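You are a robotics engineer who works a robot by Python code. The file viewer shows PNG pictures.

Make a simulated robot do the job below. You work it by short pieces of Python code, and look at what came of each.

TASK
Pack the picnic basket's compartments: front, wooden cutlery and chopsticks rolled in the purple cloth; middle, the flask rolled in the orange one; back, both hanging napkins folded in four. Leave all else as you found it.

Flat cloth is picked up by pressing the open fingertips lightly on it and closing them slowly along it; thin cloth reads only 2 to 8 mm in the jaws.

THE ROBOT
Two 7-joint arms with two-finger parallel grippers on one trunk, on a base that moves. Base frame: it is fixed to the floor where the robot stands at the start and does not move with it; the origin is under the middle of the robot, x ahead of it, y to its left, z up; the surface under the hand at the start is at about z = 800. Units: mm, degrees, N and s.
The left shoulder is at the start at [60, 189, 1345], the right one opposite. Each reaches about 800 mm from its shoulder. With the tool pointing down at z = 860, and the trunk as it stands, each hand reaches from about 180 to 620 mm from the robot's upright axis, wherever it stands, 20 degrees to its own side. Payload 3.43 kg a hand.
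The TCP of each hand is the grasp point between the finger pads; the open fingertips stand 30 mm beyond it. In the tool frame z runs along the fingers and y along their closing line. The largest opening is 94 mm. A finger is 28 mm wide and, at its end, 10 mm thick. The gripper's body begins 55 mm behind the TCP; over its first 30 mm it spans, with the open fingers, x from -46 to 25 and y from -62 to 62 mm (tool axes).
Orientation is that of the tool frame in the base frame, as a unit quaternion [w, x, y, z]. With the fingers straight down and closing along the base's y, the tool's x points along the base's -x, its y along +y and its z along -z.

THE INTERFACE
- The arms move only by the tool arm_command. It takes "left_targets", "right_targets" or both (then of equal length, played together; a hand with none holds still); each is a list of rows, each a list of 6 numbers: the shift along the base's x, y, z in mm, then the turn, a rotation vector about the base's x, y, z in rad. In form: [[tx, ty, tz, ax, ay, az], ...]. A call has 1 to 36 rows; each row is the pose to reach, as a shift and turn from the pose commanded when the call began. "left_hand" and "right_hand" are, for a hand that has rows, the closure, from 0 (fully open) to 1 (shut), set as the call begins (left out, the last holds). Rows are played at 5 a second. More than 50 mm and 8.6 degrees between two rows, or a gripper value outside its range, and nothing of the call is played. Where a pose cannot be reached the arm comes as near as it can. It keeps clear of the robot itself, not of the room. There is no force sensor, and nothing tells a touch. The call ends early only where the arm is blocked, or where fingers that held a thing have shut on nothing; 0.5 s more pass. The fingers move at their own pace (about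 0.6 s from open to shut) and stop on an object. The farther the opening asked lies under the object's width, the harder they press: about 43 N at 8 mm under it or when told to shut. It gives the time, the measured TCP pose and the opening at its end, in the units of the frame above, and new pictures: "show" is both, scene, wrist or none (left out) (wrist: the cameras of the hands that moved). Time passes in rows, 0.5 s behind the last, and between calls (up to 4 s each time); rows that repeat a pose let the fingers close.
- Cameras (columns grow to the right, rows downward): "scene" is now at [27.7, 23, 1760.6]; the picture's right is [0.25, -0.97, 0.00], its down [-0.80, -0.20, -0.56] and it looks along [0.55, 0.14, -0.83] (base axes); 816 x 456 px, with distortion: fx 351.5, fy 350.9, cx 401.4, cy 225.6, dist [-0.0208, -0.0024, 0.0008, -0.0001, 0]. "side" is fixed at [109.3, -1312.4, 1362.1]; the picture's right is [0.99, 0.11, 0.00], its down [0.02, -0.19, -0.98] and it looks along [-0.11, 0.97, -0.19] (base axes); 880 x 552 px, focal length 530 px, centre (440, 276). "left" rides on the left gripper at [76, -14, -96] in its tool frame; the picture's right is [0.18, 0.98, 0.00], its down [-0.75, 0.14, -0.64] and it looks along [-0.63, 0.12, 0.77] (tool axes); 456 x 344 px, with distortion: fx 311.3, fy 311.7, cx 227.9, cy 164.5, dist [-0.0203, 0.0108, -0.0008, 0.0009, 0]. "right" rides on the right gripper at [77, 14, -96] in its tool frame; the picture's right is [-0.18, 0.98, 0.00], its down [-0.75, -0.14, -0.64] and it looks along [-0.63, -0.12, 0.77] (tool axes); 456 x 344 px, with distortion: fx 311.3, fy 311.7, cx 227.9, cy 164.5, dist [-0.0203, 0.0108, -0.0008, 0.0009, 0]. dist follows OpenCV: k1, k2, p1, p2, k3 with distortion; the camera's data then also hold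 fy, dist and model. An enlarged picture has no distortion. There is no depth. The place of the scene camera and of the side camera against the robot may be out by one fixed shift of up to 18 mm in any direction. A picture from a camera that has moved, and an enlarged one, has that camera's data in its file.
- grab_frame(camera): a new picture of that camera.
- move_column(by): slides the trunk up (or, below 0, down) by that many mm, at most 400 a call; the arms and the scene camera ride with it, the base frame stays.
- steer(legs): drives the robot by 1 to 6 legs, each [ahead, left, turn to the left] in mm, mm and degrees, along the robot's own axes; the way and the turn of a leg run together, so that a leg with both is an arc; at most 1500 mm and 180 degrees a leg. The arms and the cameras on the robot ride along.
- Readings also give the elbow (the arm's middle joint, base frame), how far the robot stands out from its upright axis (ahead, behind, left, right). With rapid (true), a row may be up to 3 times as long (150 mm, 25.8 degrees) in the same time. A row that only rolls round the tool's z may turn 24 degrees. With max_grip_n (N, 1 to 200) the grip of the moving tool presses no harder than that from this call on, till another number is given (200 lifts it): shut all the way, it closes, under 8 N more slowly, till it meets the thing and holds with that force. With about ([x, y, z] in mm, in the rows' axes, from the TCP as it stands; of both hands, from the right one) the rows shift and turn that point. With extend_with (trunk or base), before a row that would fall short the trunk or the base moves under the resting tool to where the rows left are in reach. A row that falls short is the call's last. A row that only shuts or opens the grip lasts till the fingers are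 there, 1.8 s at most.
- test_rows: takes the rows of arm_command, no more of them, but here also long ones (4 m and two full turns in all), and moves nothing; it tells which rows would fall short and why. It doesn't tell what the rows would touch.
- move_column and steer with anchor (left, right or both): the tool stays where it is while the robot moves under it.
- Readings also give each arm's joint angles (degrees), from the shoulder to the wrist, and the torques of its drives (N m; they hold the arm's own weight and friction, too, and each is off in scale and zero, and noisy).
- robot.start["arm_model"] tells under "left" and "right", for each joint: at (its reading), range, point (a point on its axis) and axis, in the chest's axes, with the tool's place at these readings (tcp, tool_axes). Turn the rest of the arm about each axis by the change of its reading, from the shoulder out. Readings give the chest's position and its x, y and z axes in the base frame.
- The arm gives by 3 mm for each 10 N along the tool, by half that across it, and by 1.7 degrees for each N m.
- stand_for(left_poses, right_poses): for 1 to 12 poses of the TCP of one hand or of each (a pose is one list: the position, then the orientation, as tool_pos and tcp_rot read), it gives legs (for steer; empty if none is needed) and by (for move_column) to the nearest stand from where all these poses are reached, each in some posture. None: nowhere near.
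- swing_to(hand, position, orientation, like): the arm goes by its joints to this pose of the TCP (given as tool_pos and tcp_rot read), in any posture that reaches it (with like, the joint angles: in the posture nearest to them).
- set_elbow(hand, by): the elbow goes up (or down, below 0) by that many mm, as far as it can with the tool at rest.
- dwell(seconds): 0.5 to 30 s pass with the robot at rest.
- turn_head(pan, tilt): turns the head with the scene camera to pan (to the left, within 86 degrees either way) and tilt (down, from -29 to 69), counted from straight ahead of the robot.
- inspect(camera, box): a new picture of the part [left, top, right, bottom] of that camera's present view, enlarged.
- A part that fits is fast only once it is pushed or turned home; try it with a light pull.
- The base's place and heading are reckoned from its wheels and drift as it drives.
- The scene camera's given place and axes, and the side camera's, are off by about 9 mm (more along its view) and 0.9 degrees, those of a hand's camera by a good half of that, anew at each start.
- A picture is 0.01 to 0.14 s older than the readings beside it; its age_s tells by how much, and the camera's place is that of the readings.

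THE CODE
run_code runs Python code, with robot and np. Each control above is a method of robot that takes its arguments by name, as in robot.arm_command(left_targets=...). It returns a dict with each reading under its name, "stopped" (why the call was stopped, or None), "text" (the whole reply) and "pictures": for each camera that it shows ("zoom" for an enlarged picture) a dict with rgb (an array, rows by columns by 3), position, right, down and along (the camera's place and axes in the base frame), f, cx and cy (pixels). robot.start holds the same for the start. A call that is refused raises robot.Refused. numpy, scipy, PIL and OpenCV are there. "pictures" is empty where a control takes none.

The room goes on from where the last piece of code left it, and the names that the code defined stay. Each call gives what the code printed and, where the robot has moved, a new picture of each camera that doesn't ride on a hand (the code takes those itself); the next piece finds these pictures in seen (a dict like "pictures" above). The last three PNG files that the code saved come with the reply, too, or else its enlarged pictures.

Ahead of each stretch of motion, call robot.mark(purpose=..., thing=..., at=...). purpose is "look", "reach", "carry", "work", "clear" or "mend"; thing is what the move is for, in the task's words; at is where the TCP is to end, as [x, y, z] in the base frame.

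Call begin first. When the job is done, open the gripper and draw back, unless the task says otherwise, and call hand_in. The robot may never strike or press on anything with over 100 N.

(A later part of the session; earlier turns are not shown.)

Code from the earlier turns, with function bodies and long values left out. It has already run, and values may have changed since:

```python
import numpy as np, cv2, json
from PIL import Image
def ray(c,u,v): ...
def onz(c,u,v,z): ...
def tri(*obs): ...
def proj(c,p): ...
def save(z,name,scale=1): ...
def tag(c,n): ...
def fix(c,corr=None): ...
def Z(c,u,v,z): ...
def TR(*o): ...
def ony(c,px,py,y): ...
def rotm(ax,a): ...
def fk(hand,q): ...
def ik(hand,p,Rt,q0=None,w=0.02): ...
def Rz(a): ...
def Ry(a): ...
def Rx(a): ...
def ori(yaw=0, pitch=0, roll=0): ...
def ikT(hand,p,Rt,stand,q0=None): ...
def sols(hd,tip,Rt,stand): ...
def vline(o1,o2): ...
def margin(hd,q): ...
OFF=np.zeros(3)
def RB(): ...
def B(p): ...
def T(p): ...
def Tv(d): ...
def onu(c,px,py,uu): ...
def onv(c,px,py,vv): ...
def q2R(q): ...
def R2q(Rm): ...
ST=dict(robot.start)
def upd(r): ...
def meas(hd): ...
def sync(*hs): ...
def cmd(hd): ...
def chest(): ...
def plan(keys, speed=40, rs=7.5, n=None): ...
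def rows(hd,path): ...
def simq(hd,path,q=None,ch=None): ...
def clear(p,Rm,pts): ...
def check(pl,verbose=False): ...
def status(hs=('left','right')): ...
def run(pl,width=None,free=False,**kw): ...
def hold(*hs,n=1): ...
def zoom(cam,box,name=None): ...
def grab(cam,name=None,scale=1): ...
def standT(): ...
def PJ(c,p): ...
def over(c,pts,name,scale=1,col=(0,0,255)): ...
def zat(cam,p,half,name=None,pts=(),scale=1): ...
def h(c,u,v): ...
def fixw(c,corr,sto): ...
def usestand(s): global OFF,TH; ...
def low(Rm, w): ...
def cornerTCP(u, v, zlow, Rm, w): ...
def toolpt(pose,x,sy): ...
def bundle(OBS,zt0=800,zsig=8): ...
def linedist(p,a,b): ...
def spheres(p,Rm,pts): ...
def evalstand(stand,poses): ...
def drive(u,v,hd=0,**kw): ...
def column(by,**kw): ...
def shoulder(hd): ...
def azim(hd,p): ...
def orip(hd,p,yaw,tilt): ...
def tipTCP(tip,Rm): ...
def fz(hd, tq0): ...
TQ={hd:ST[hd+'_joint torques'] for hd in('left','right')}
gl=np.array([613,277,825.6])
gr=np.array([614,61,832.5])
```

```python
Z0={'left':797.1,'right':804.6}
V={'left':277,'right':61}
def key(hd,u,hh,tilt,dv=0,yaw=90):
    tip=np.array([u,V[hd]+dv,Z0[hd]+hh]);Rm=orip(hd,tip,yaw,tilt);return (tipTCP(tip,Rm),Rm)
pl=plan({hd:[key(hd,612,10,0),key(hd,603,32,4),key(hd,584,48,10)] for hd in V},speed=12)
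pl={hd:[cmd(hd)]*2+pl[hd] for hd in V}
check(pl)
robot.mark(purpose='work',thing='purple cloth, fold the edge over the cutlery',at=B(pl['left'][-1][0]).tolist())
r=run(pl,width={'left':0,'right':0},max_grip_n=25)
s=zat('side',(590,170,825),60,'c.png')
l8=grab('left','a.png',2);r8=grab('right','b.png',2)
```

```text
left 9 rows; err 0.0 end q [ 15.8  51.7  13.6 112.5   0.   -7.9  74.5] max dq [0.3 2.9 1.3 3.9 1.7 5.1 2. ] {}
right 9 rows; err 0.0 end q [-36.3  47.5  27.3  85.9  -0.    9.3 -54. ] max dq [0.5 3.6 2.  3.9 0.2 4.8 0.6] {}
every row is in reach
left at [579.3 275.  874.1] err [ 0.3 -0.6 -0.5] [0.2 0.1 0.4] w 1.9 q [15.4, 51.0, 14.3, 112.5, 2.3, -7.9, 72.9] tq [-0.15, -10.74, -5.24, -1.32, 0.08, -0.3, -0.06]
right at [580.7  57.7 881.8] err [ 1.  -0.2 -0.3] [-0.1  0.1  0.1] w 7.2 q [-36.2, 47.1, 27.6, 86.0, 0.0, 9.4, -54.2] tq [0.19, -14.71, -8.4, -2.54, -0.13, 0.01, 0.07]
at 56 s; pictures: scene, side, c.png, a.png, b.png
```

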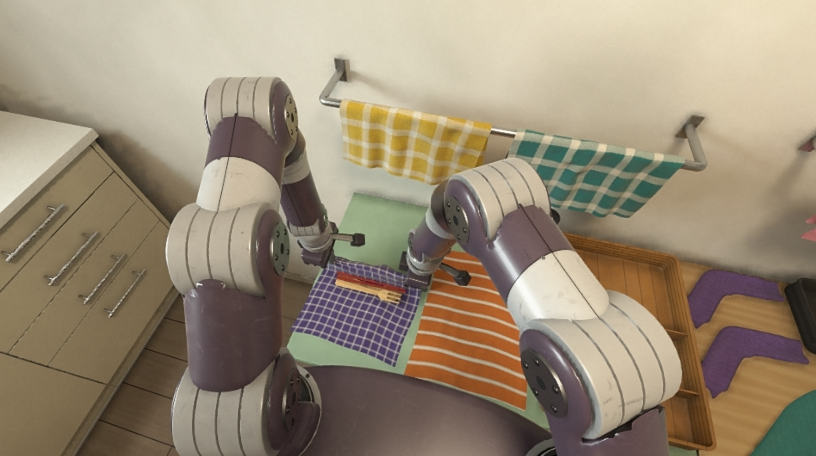

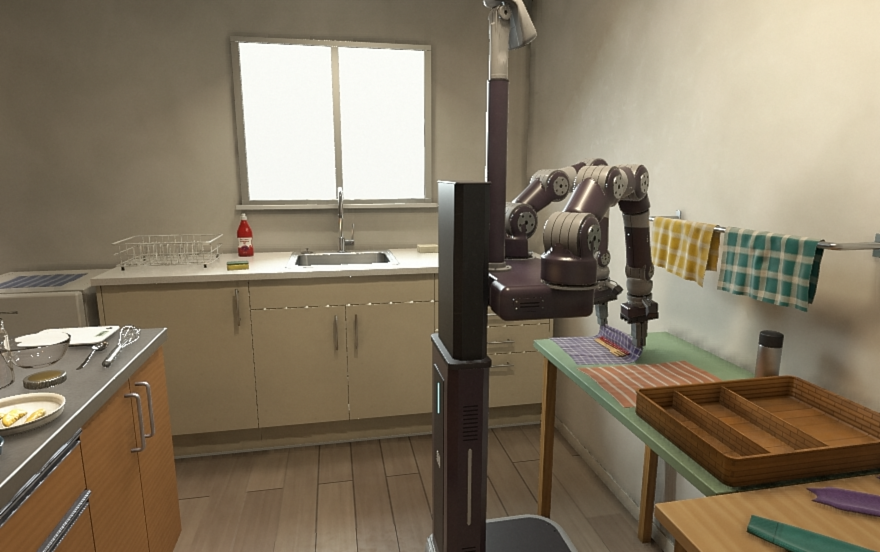

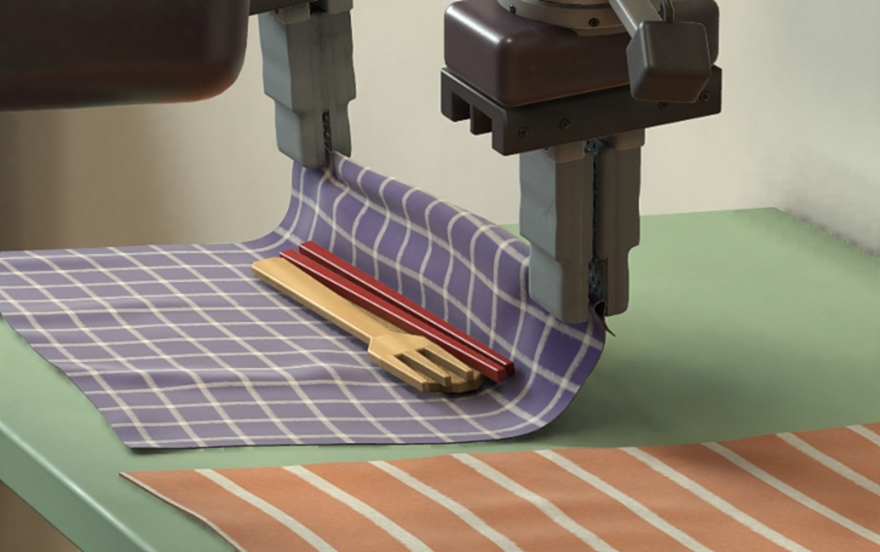

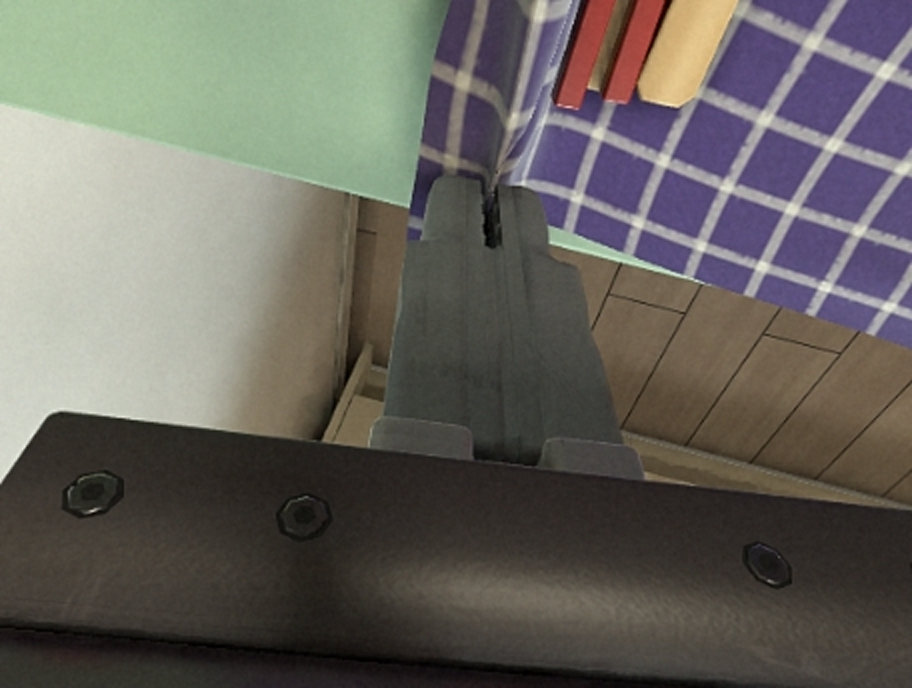

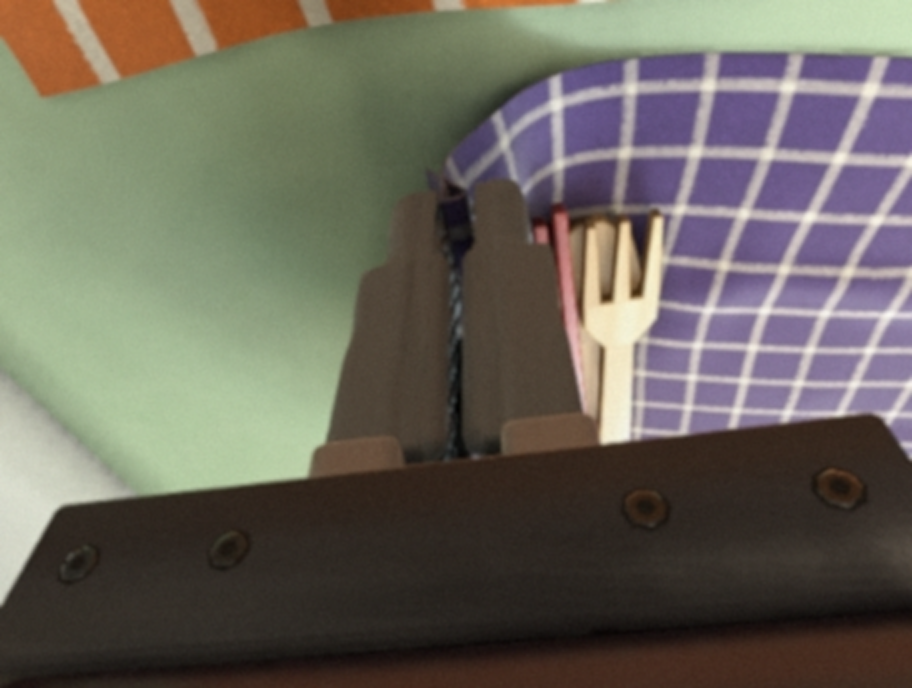

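```python
pl=plan({hd:[key(hd,560,46,18),key(hd,538,32,28),key(hd,526,16,36)] for hd in V},speed=12,rs=5)
check(pl,True)
```

```text
left 8 rows; err 0.0 end q [ 18.6  58.1  36.  118.3  -0.  -68.5  71.7] max dq [0.6 2.6 3.6 3.2 2.1 9.5 1.2] {'table': 54}
    [571.9 275.3 874.4] [ 16.   50.4  15.8 114.3   0.2 -12.4  74.1] 0.0
    [559.6 274.8 873.1] [ 16.5  49.3  18.5 117.5   0.1 -20.8  73.7] 0.0
    [548.1 274.2 870.9] [ 16.9  48.9  21.5 120.    0.1 -29.5  73.3] 0.0
    [537.1 273.6 865.3] [ 17.4  49.7  24.9 121.4   0.1 -39.   72.9] 0.0
    [527.  272.9 857.6] [ 17.8  51.5  28.4 121.6   0.  -48.6  72.5] 0.0
    [518.2 272.3 849.4] [ 18.2  54.   32.  120.8   0.  -57.9  72.1] 0.0
    [512.1 271.7 841.6] [ 18.5  56.6  34.7 119.3   0.  -65.1  71.8] 0.0
    [509.3 271.5 837.4] [ 18.6  58.1  36.  118.3  -0.  -68.5  71.7] 0.0
right 8 rows; err 0.0 end q [-41.3  44.6  48.1  96.8   0.  -45.5 -49.1] max dq [0.8 2.3 3.2 3.6 1.5 8.5 2.3] {}
    [572.9  57.3 881.9] [-36.8  45.6  29.3  88.1   0.4   5.  -54. ] 0.0
    [560.9  56.2 880.6] [-37.6  43.4  32.   91.7  -1.1  -2.6 -51.6] 0.0
    [549.8  55.  878.4] [-38.5  41.6  34.9  94.7  -0.1 -10.3 -51.7] 0.0
    [539.2  53.7 872.8] [-39.2  40.9  38.1  96.7  -0.2 -18.7 -50.9] 0.0
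    [529.5  52.3 865.1] [-40.   41.1  41.3  97.8  -0.  -27.2 -50.3] 0.0
    [521.2  51.  856.9] [-40.6  42.1  44.5  98.   -0.  -35.6 -49.7] 0.0
    [515.3  50.  849.1] [-41.1  43.6  46.9  97.3  -0.  -42.3 -49.2] 0.0
    [512.7  49.4 844.9] [-41.3  44.6  48.1  96.8   0.  -45.5 -49.1] 0.0
every row is in reach
at 56 s; pictures: scene, side
```

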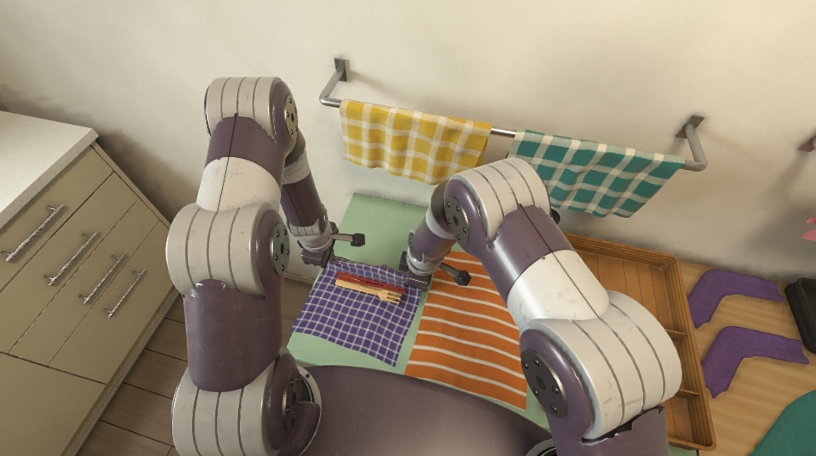

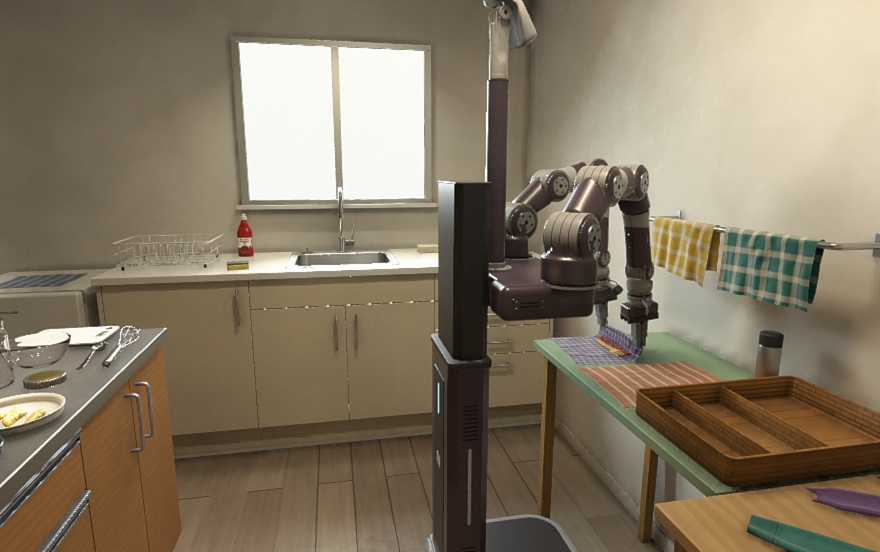

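```python
r=run(pl)
s=zat('side',(550,170,820),60,'c.png')
l8=grab('left','a.png',2);s2=zat('scene',(520,170,800),90,'b.png')
```

```text
left at [509.2 270.8 837.5] err [-0.  -0.6  0.1] [-0.3 -0.1  0.2] w 1.9 q [18.3, 57.9, 36.2, 118.5, 0.2, -68.7, 72.2] tq [0.32, -9.14, -4.04, 0.56, 0.37, -0.65, -0.09]
right at [513.   49.5 845.3] err [0.3 0.1 0.4] [ 0.1 -0.3  0.1] w 6.8 q [-41.3, 43.3, 50.1, 95.6, 0.1, -45.4, -49.3] tq [0.53, -11.14, -5.83, -0.31, 0.28, -0.35, 0.03]
at 58 s; pictures: scene, side, c.png, a.png, b.png
```

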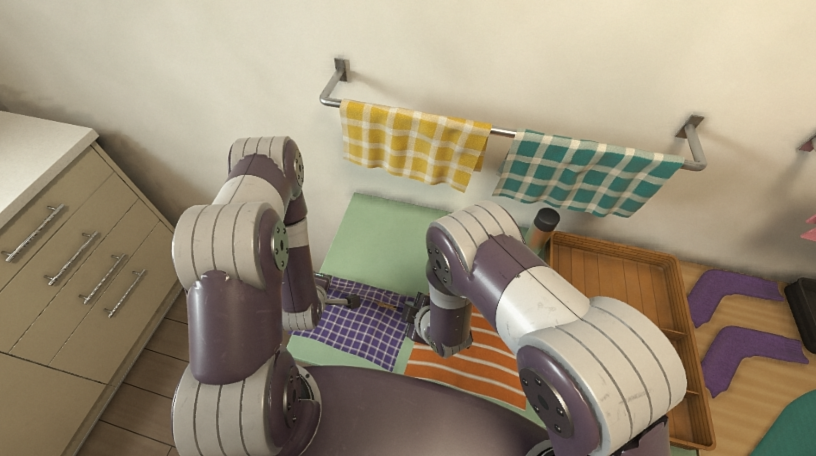

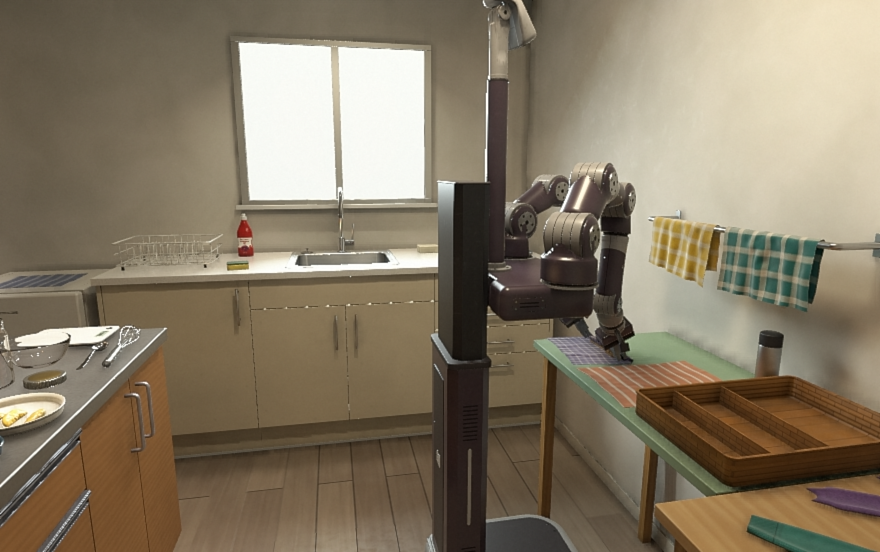

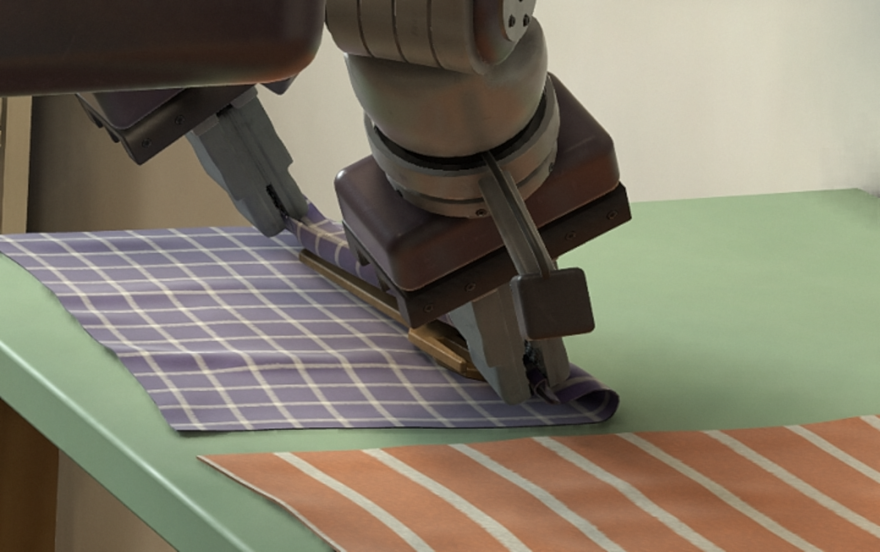

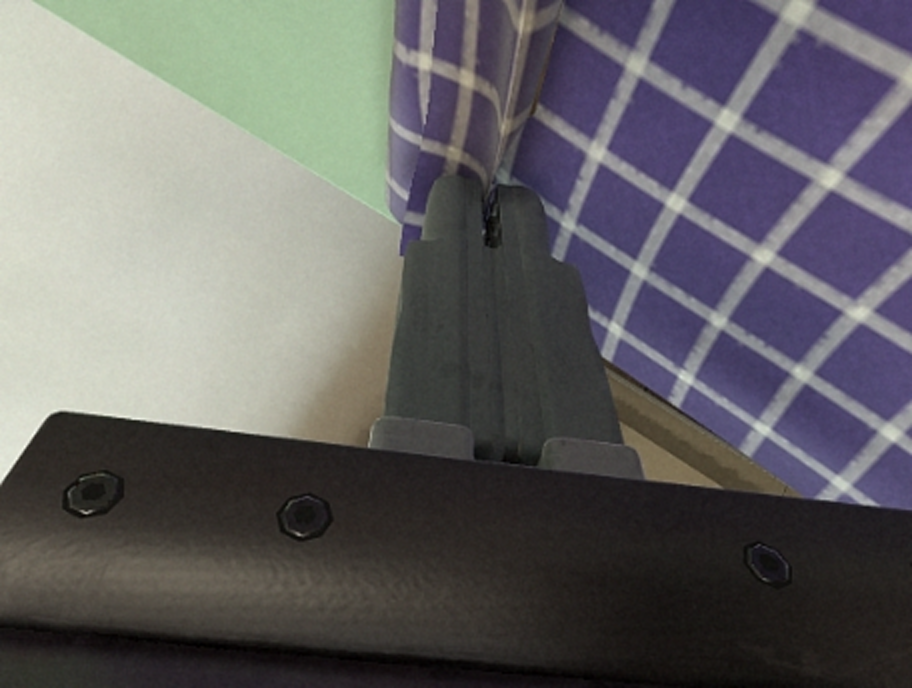

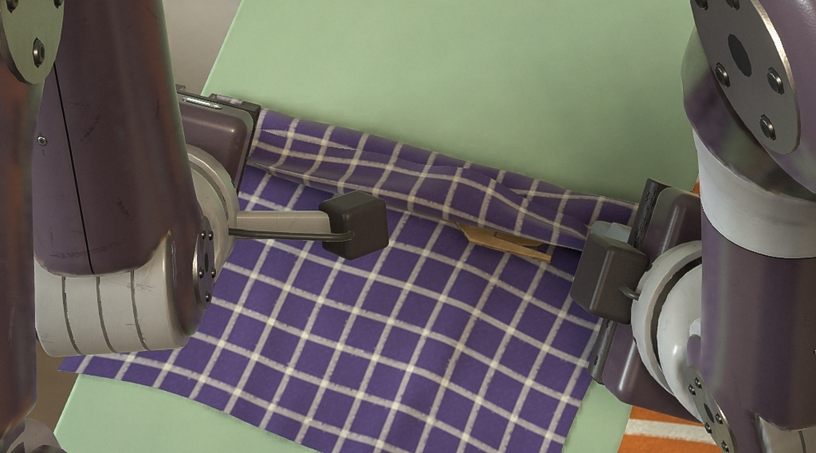

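```python
pl=plan({hd:[key(hd,515,11,38)] for hd in V},n=2)
r=run(pl)
pl=plan({hd:[key(hd,505,16,38),key(hd,482,36,30),key(hd,455,48,15)] for hd in V},speed=16,rs=6)
pl={hd:[cmd(hd)]*2+pl[hd] for hd in V}
check(pl)
robot.mark(purpose='clear',thing='purple cloth',at=B(pl['left'][-1][0]).tolist())
r=run(pl,width={'left':22,'right':24},free=True)
s=zat('side',(520,170,820),60,'c.png')
l8=grab('left','a.png',2);s2=zat('scene',(500,170,800),100,'b.png')
```

```text
left at [497.4 271.  831.6] err [-0.1 -0.  -0.1] [-0.2 -0.2 -0. ] w 1.9 q [19.3, 60.1, 38.9, 117.3, -0.2, -74.6, 71.2] tq [0.21, -8.49, -3.31, 0.87, 0.48, -0.78, -0.07]
right at [501.8  49.5 839.3] err [0.5 0.9 0.1] [-0.1 -0.2  0.3] w 6.8 q [-42.2, 44.4, 52.1, 95.3, -0.1, -49.9, -48.4] tq [0.85, -10.8, -4.91, -0.13, 0.32, -0.49, 0.02]
left 9 rows; err 0.0 end q [ 23.7  46.5  28.5 131.9   0.  -41.9  66.6] max dq [0.9 3.4 2.9 3.9 0.3 8.5 0.8] {'table': 46}
right 9 rows; err 0.0 end q [-48.9  34.1  41.4 104.7  -0.1 -15.2 -41.3] max dq [1.3 3.2 2.8 3.1 0.4 8.5 1.2] {'table': 57}
every row is in reach
left at [447.9 274.1 873.4] err [ 0.   0.2 -0.7] [ 0.  -0.2  0.1] w 22.0 q [23.7, 48.3, 28.5, 131.2, 0.0, -43.4, 66.8] tq [-0.53, -8.24, -3.57, 0.76, 0.05, -0.34, -0.02]
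right at [449.9  55.3 881.8] err [0.  0.1 0.2] [-0.3 -0.2  0.1] w 23.9 q [-49.1, 34.3, 43.1, 103.1, 1.1, -15.5, -42.5] tq [-0.17, -11.98, -6.69, -1.06, -0.08, -0.34, 0.07]
at 61 s; pictures: scene, side, c.png, a.png, b.png
```

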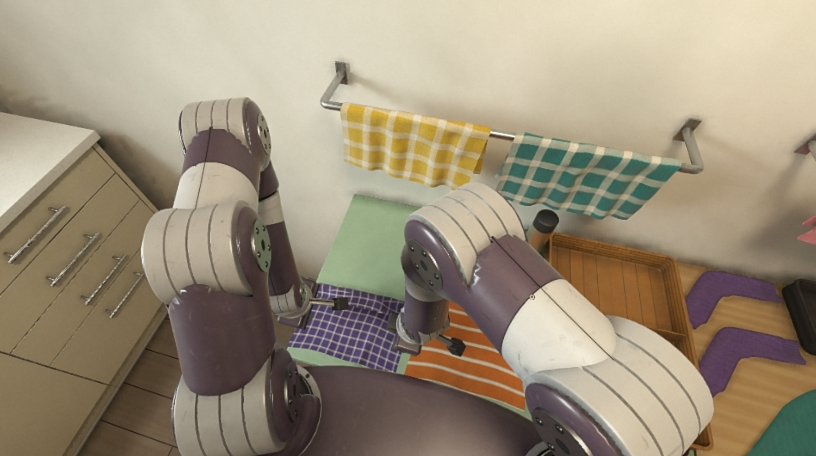

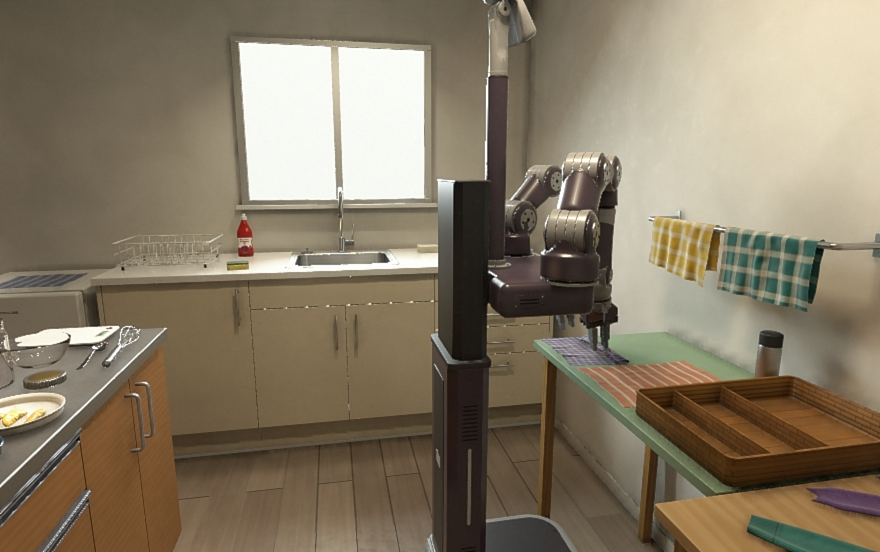

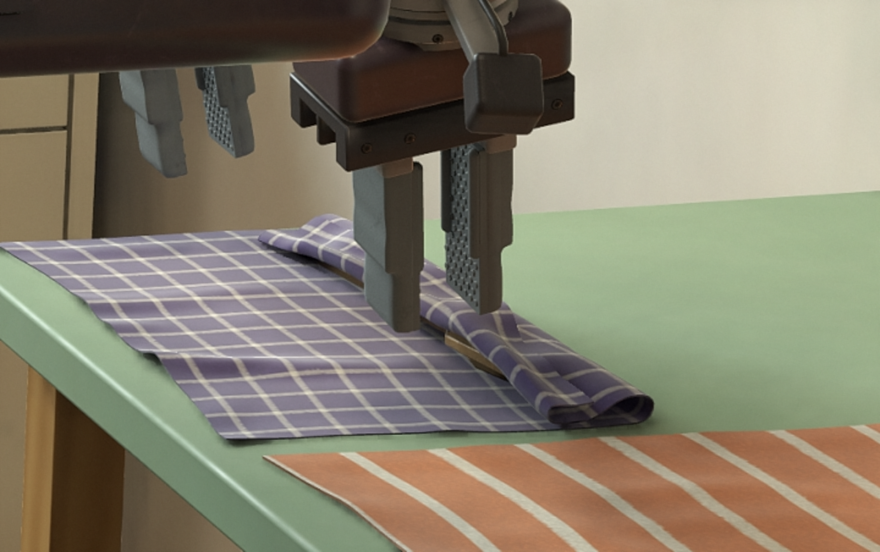

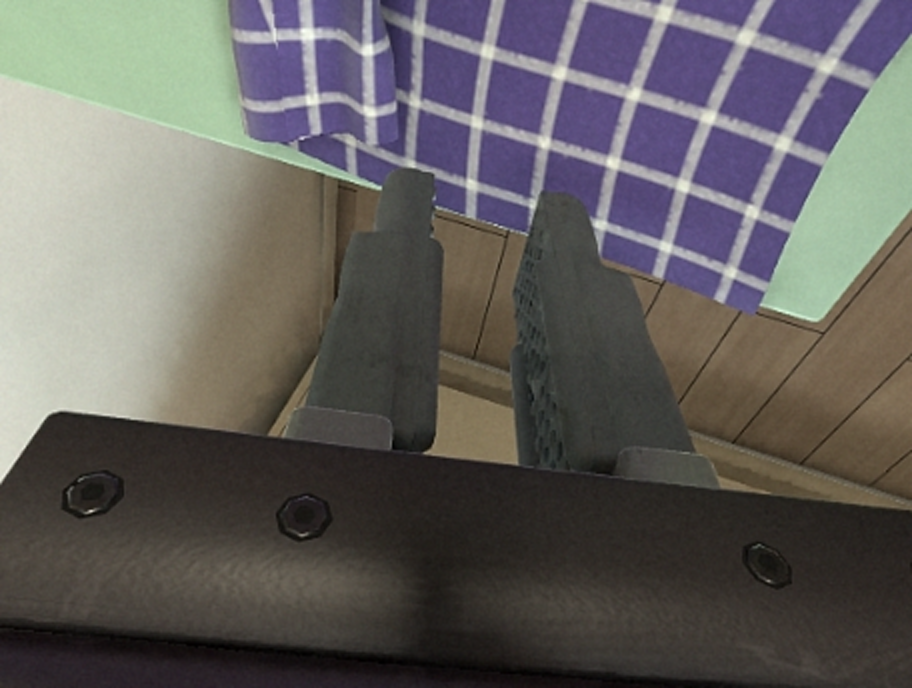

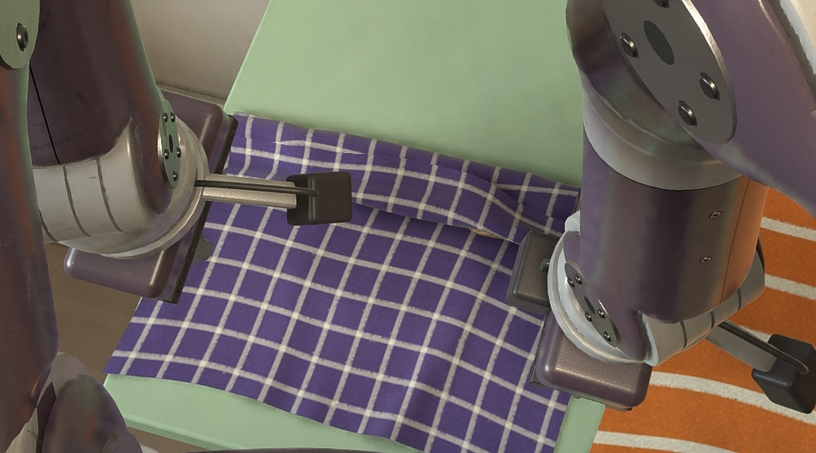

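```python
r8=grab('right','a.png',2)
def top(c,name,ur,vr,z=802,res=2.0,grid=50,pts=()):
    # rectified top view: up = +u, left = +v
    us=np.arange(ur[1],ur[0],-1/res);vs=np.arange(vr[1],vr[0],-1/res)
    U,Vv=np.meshgrid(us,vs,indexing='ij');Pt=np.stack([U,Vv,np.full_like(U,z)],-1)@RB().T+OFF
    cc=fix(c);q=Pt-cc['position'];zz=q@cc['along'];x=q@cc['right']/zz;y=q@cc['down']/zz
    if 'dist' in cc:
        k1,k2,p1,p2,k3=cc['dist'];r2=x*x+y*y;k=1+k1*r2+k2*r2*r2
        x,y=x*k+2*p1*x*y+p2*(r2+2*x*x),y*k+p1*(r2+2*y*y)+2*p2*x*y
    mx=(cc['cx']+cc['f']*x).astype('f4');my=(cc['cy']+cc.get('fy',cc['f'])*y).astype('f4');mx[zz<=0]=-1
    im=cv2.remap(c['rgb'],mx,my,cv2.INTER_CUBIC)
    for g in range(int(np.ceil(ur[0]/grid)*grid),int(ur[1]),grid):
        yy=int((ur[1]-g)*res);im[min(yy,im.shape[0]-1),::4]=(255,255,0);cv2.putText(im,str(g),(2,yy-2),0,.45,(255,255,0),1)
    for g in range(int(np.ceil(vr[0]/grid)*grid),int(vr[1]),grid):
        xx=int((vr[1]-g)*res);im[::4,min(xx,im.shape[1]-1)]=(255,255,0);cv2.putText(im,str(g),(xx+2,12),0,.45,(255,255,0),1)
    for p in pts: cv2.drawMarker(im,(int((vr[1]-p[1])*res),int((ur[1]-p[0])*res)),(255,0,0),cv2.MARKER_CROSS,11,1)
    if name: Image.fromarray(im).save(name)
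    return im
a=top(l8,None,(340,600),(170,340),797.5,2.5,20);b=top(r8,None,(340,600),(20,190),805,2.5,20)
Image.fromarray(np.hstack([a,b])).save('b.png')
top(zat('scene',(470,170,800),100),'c.png',(340,600),(20,340),802,2.5,20);
```

```text
at 61 s; pictures: a.png, b.png, c.png
```

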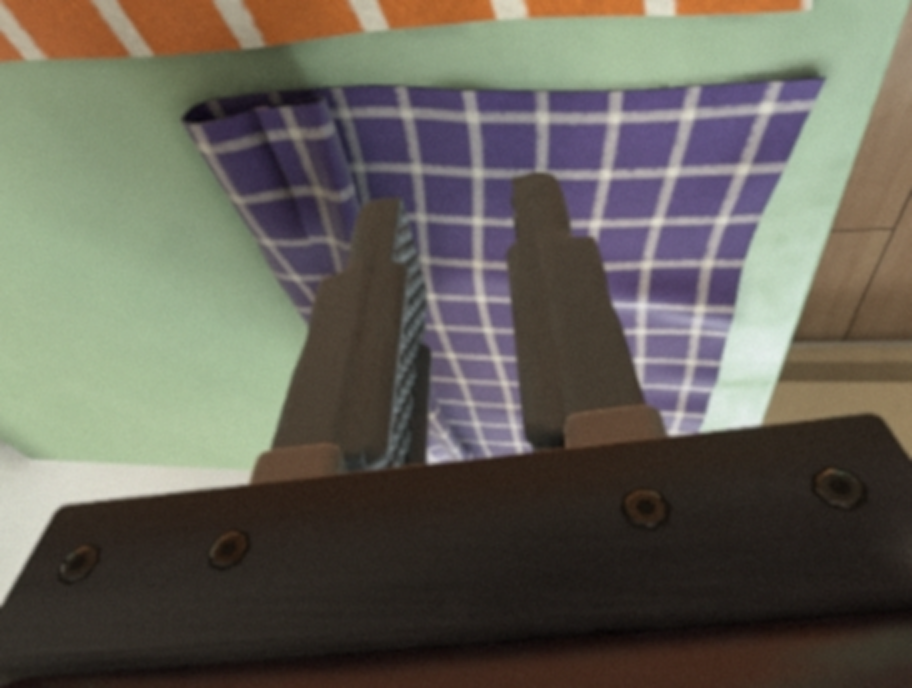

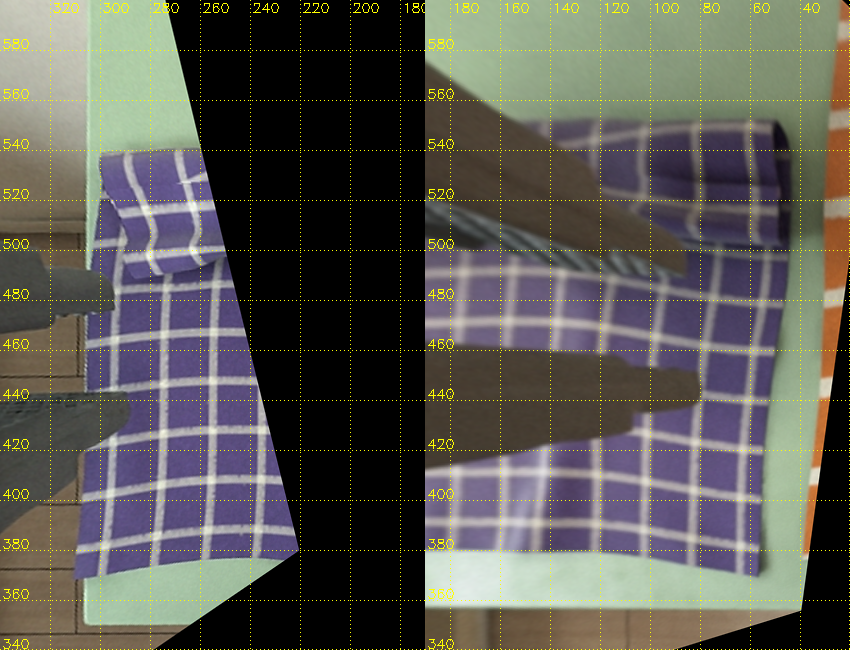

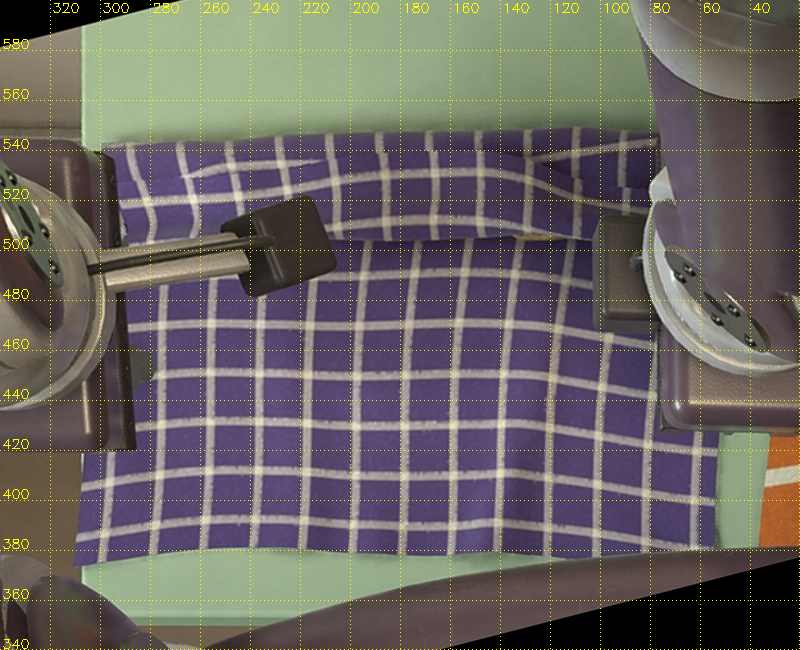

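```python
gl=np.array([391,283,825.8]);gr=np.array([391,75,833.2])
pl=plan({'left':[(gl+[6,-1,18],ori(90)),(gl,ori(90))],'right':[(gr+[6,-2,18],ori(90)),(gr,ori(90))]},speed=18,rs=6)
check(pl)
robot.mark(purpose='reach',thing='purple cloth, near edge',at=B(gl).tolist())
r=run(pl,width={'left':27,'right':27})
l8=grab('left','a.png',2);r8=grab('right','b.png',2)
s=zat('side',(420,170,815),60,'c.png')
```

```text
left 6 rows; err 0.0 end q [ 32.9  57.9  27.  124.5   0.1 -29.4  57.4] max dq [2.8 2.4 1.  2.2 0.9 4.9 2.4] {}
right 6 rows; err 0.1 end q [-59.2  47.2  37.5  93.8   0.1   1.4 -31.2] max dq [ 3.2  4.3  4.1  4.6 13.   5.8 14.4] {}
every row is in reach
left at [390.6 281.8 829.3] err [-0.4 -1.2  3.5] [0.  0.2 0. ] w 27.0 q [32.6, 56.7, 27.6, 124.8, 0.3, -29.0, 57.5] tq [0.16, -7.32, -2.63, 0.86, 0.09, 0.04, -0.09]
right at [390.9  74.  833.2] err [-0.1 -1.   0. ] [ 0.2 -0.1  0.1] w 27.0 q [-59.2, 48.5, 34.9, 96.2, 10.8, 0.1, -42.1] tq [-0.43, -11.51, -5.78, -0.65, 0.07, 0.08, 0.02]
at 63 s; pictures: scene, side, a.png, b.png, c.png
```

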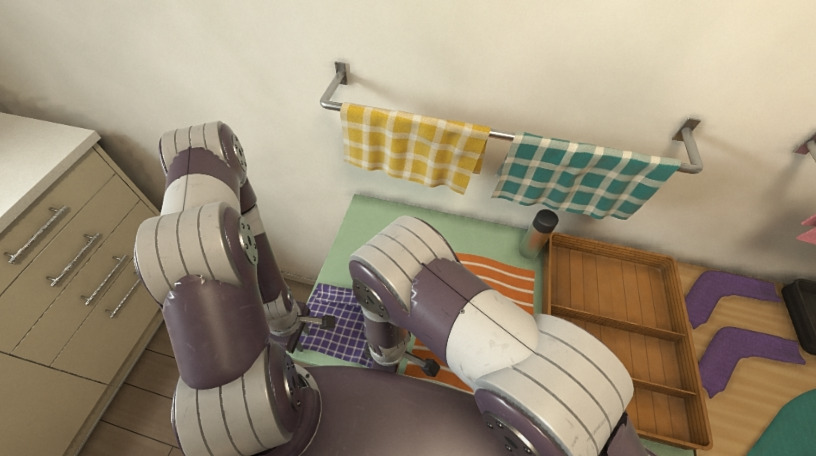

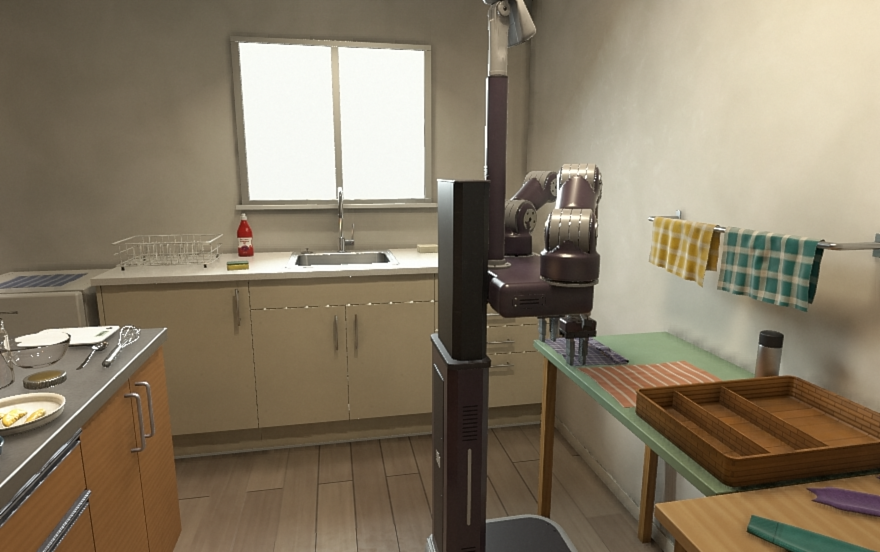

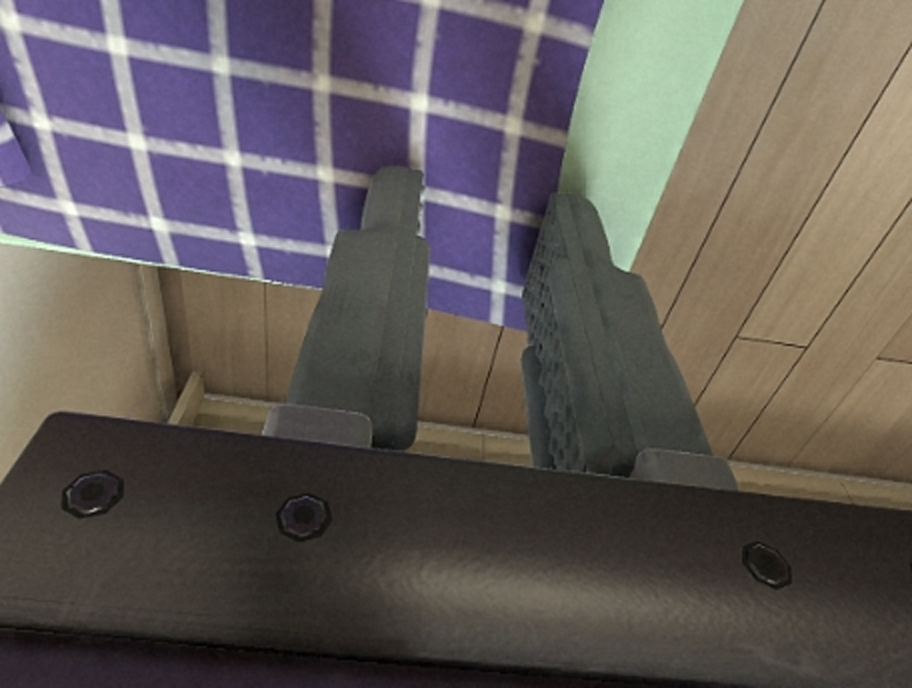

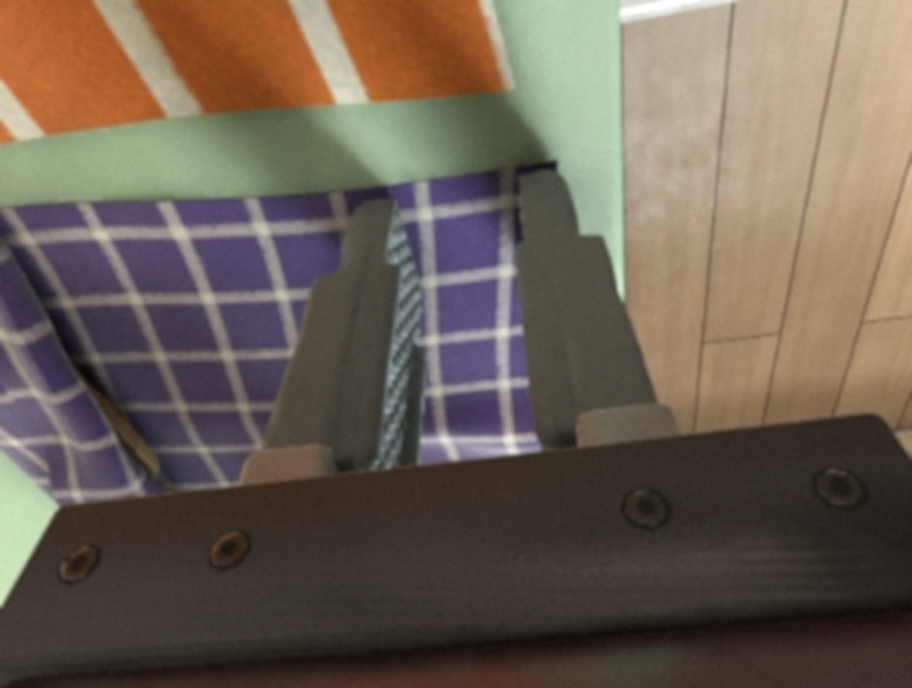

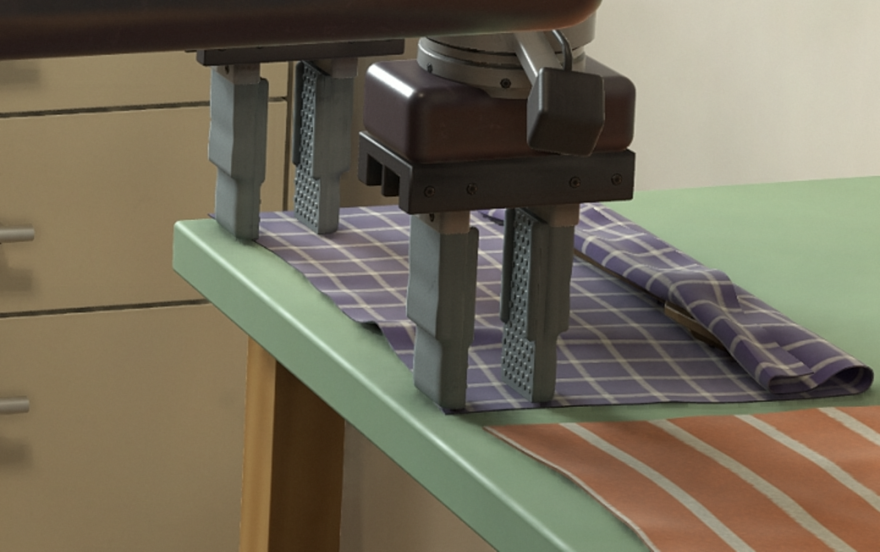

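```python
TQ={hd:ST[hd+'_joint torques'] for hd in('left','right')}
gl=np.array([390.6,282,827.6]);gr=np.array([391,74.5,831.0])
r=run({'left':[(gl,ori(90))],'right':[(gr,ori(90))]})
print({hd:fz(hd,TQ[hd]) for hd in TQ})
e=[(meas(hd)[0]-cmd(hd)[0])[2] for hd in('left','right')]
if min(e)>0.9:
    robot.mark(purpose='work',thing='purple cloth, pinch the near edge',at=B(gl).tolist())
    r=run(hold('left','right',n=6),width={'left':0,'right':0},max_grip_n=7.5)
s=zat('side',(420,170,815),60,'c.png')
l8=grab('left','a.png',2);r8=grab('right','b.png',2)
```

```text
left at [390.1 281.5 829.6] err [-0.5 -0.5  2. ] [0.1 0.3 0.1] w 27.0 q [32.3, 56.6, 27.7, 124.8, 0.6, -29.0, 57.6] tq [-0.44, -7.67, -2.96, 1.05, 0.01, 0.0, -0.03]
right at [390.2  73.3 833.4] err [-0.8 -1.2  2.4] [ 0.3 -0.2  0.3] w 27.0 q [-59.1, 48.2, 35.4, 96.1, 10.8, 0.0, -42.1] tq [-0.52, -9.27, -4.72, -0.84, 0.01, -0.01, 0.05]
{'left': array([-1.8, -5.5]), 'right': array([7. , 5.3])}
left at [390.1 281.2 829.3] err [-0.5 -0.8  1.7] [0.  0.2 0.1] w 2.3 q [32.3, 56.6, 27.8, 124.8, 0.3, -29.1, 57.8] tq [-0.35, -5.71, -2.74, -0.5, -0.11, -0.11, -0.02]
right at [390.6  74.3 833.4] err [-0.4 -0.2  2.4] [ 0.2 -0.1  0.3] w 2.3 q [-59.2, 49.0, 33.9, 96.8, 10.7, 0.1, -42.1] tq [-0.31, -9.88, -5.43, -0.51, 0.01, -0.01, 0.04]
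at 69 s; pictures: scene, side, c.png, a.png, b.png
```

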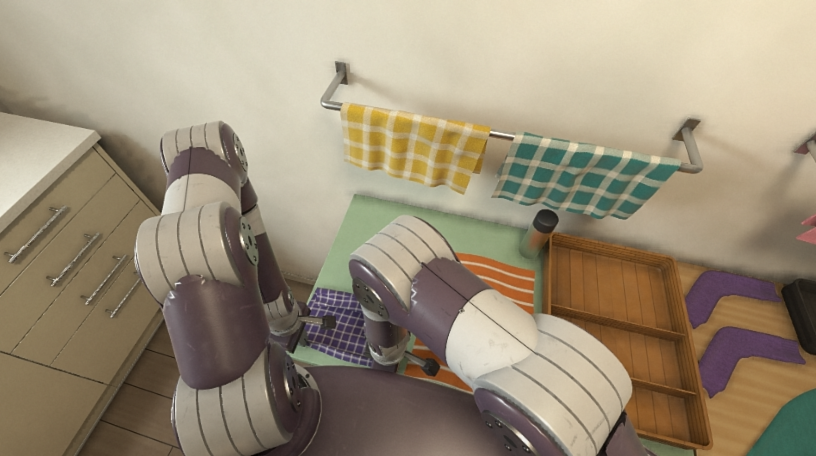

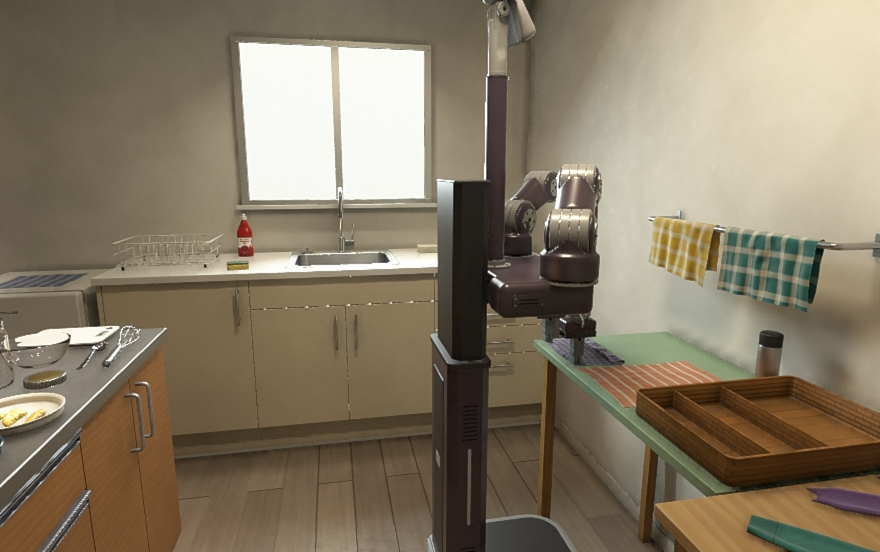

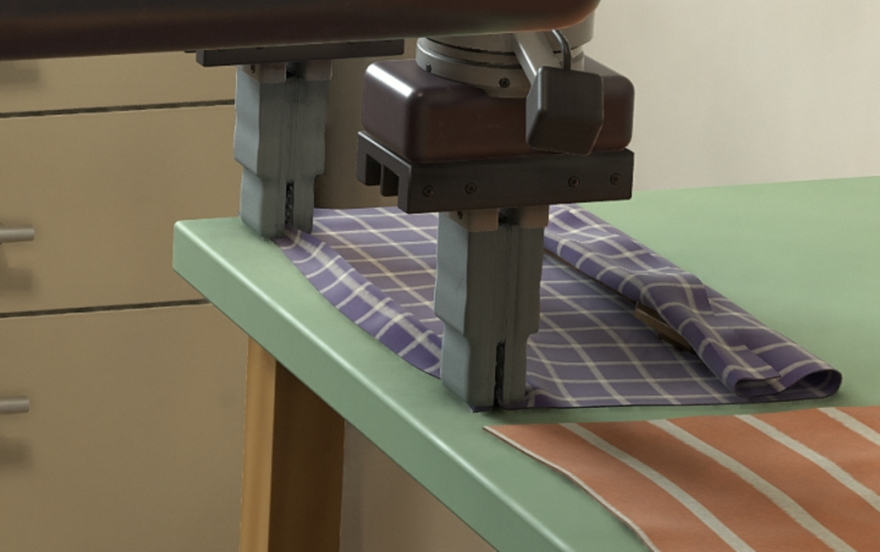

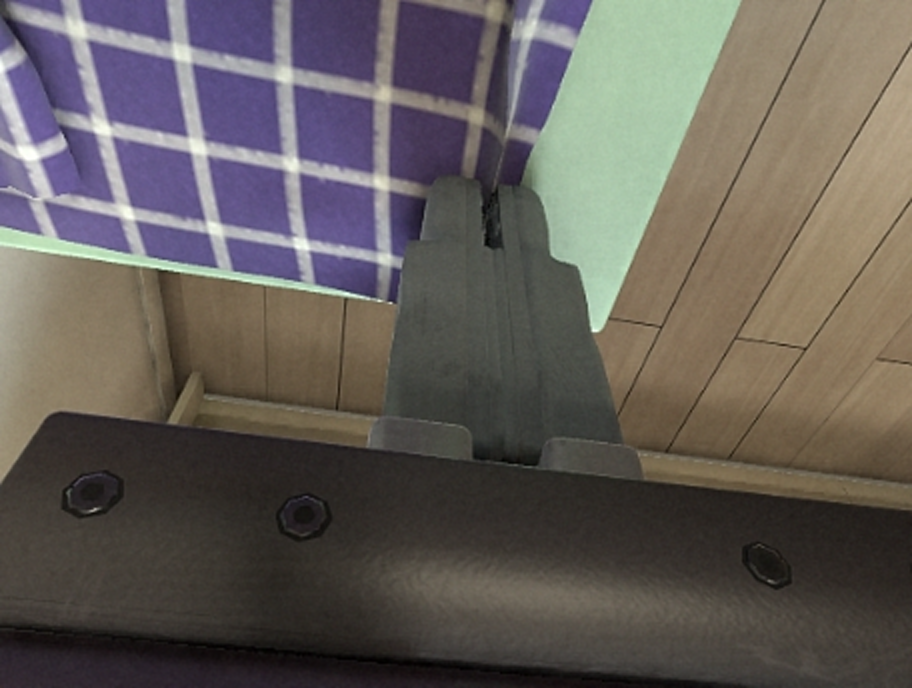

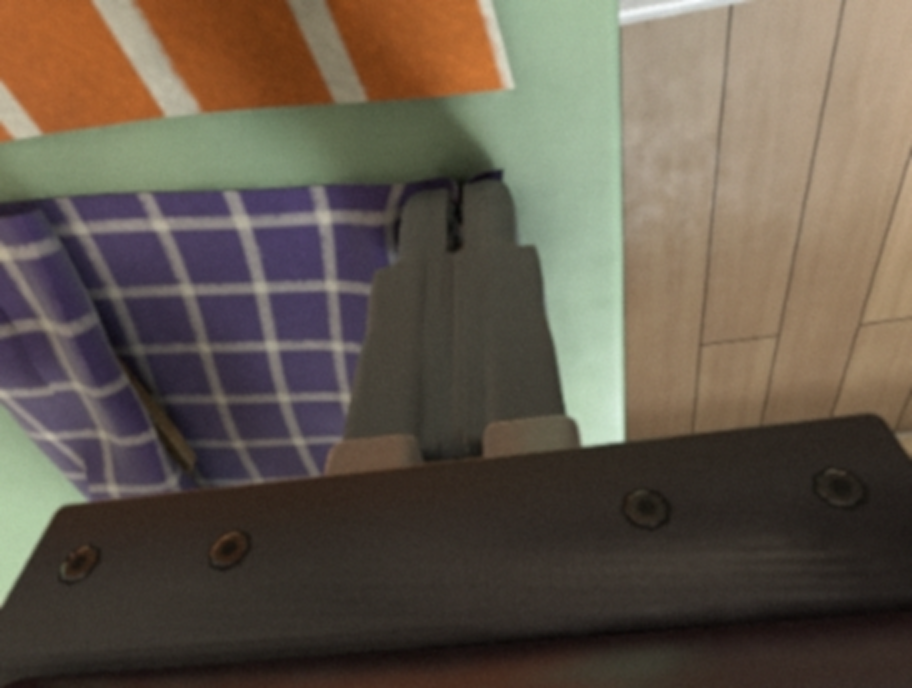

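```python
Z0={'left':798.5,'right':804.0};V={'left':281.5,'right':74.3}
ks=[(393,18,0,0),(412,54,0,-1),(455,84,0,-3),(510,88,-3,-5),(556,60,-9,-8),(572,26,-14,-9),(574,7,-16,-9)]
pl=plan({hd:[key(hd,*k) for k in ks] for hd in V},speed=19)
pl={hd:[cmd(hd)]+pl[hd] for hd in V}
check(pl)
robot.mark(purpose='work',thing='purple cloth, wrap the tail over the bundle',at=B(pl['left'][-1][0]).tolist())
r=run(pl,width={'left':0,'right':0},max_grip_n=20)
s=zat('side',(540,170,820),60,'c.png')
l8=grab('left','a.png',2);r8=grab('right','b.png',2)
```

```text
left 18 rows; err 0.0 end q [15.5 70.9  3.9 88.2 -0.1 33.  74.9] max dq [1.9 4.8 2.1 5.4 3.7 5.4 5.1] {'yellow': 45}
right 18 rows; err 0.0 end q [-37.4  79.9   1.3  63.6   0.1  51.2 -52.9] max dq [2.2 5.6 7.6 6.7 6.9 4.8 5.6] {'yellow': 53}
every row is in reach
left at [581.9 274.3 834.1] err [-0.1 -0.3 -0.2] [-0.1  0.2  0.3] w 1.9 q [15.4, 69.6, 5.5, 88.4, 0.1, 32.5, 75.0] tq [-0.28, -12.64, -6.07, -2.19, 0.02, 0.34, -0.08]
right at [581.3  69.7 839.2] err [ 0.7 -0.6 -0.6] [ 0.4 -0.1  0.2] w 1.9 q [-37.4, 76.9, 5.9, 62.6, 0.2, 50.2, -53.2] tq [0.05, -17.2, -9.05, -3.42, -0.04, 0.43, 0.01]
at 78 s; pictures: scene, side, c.png, a.png, b.png
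```

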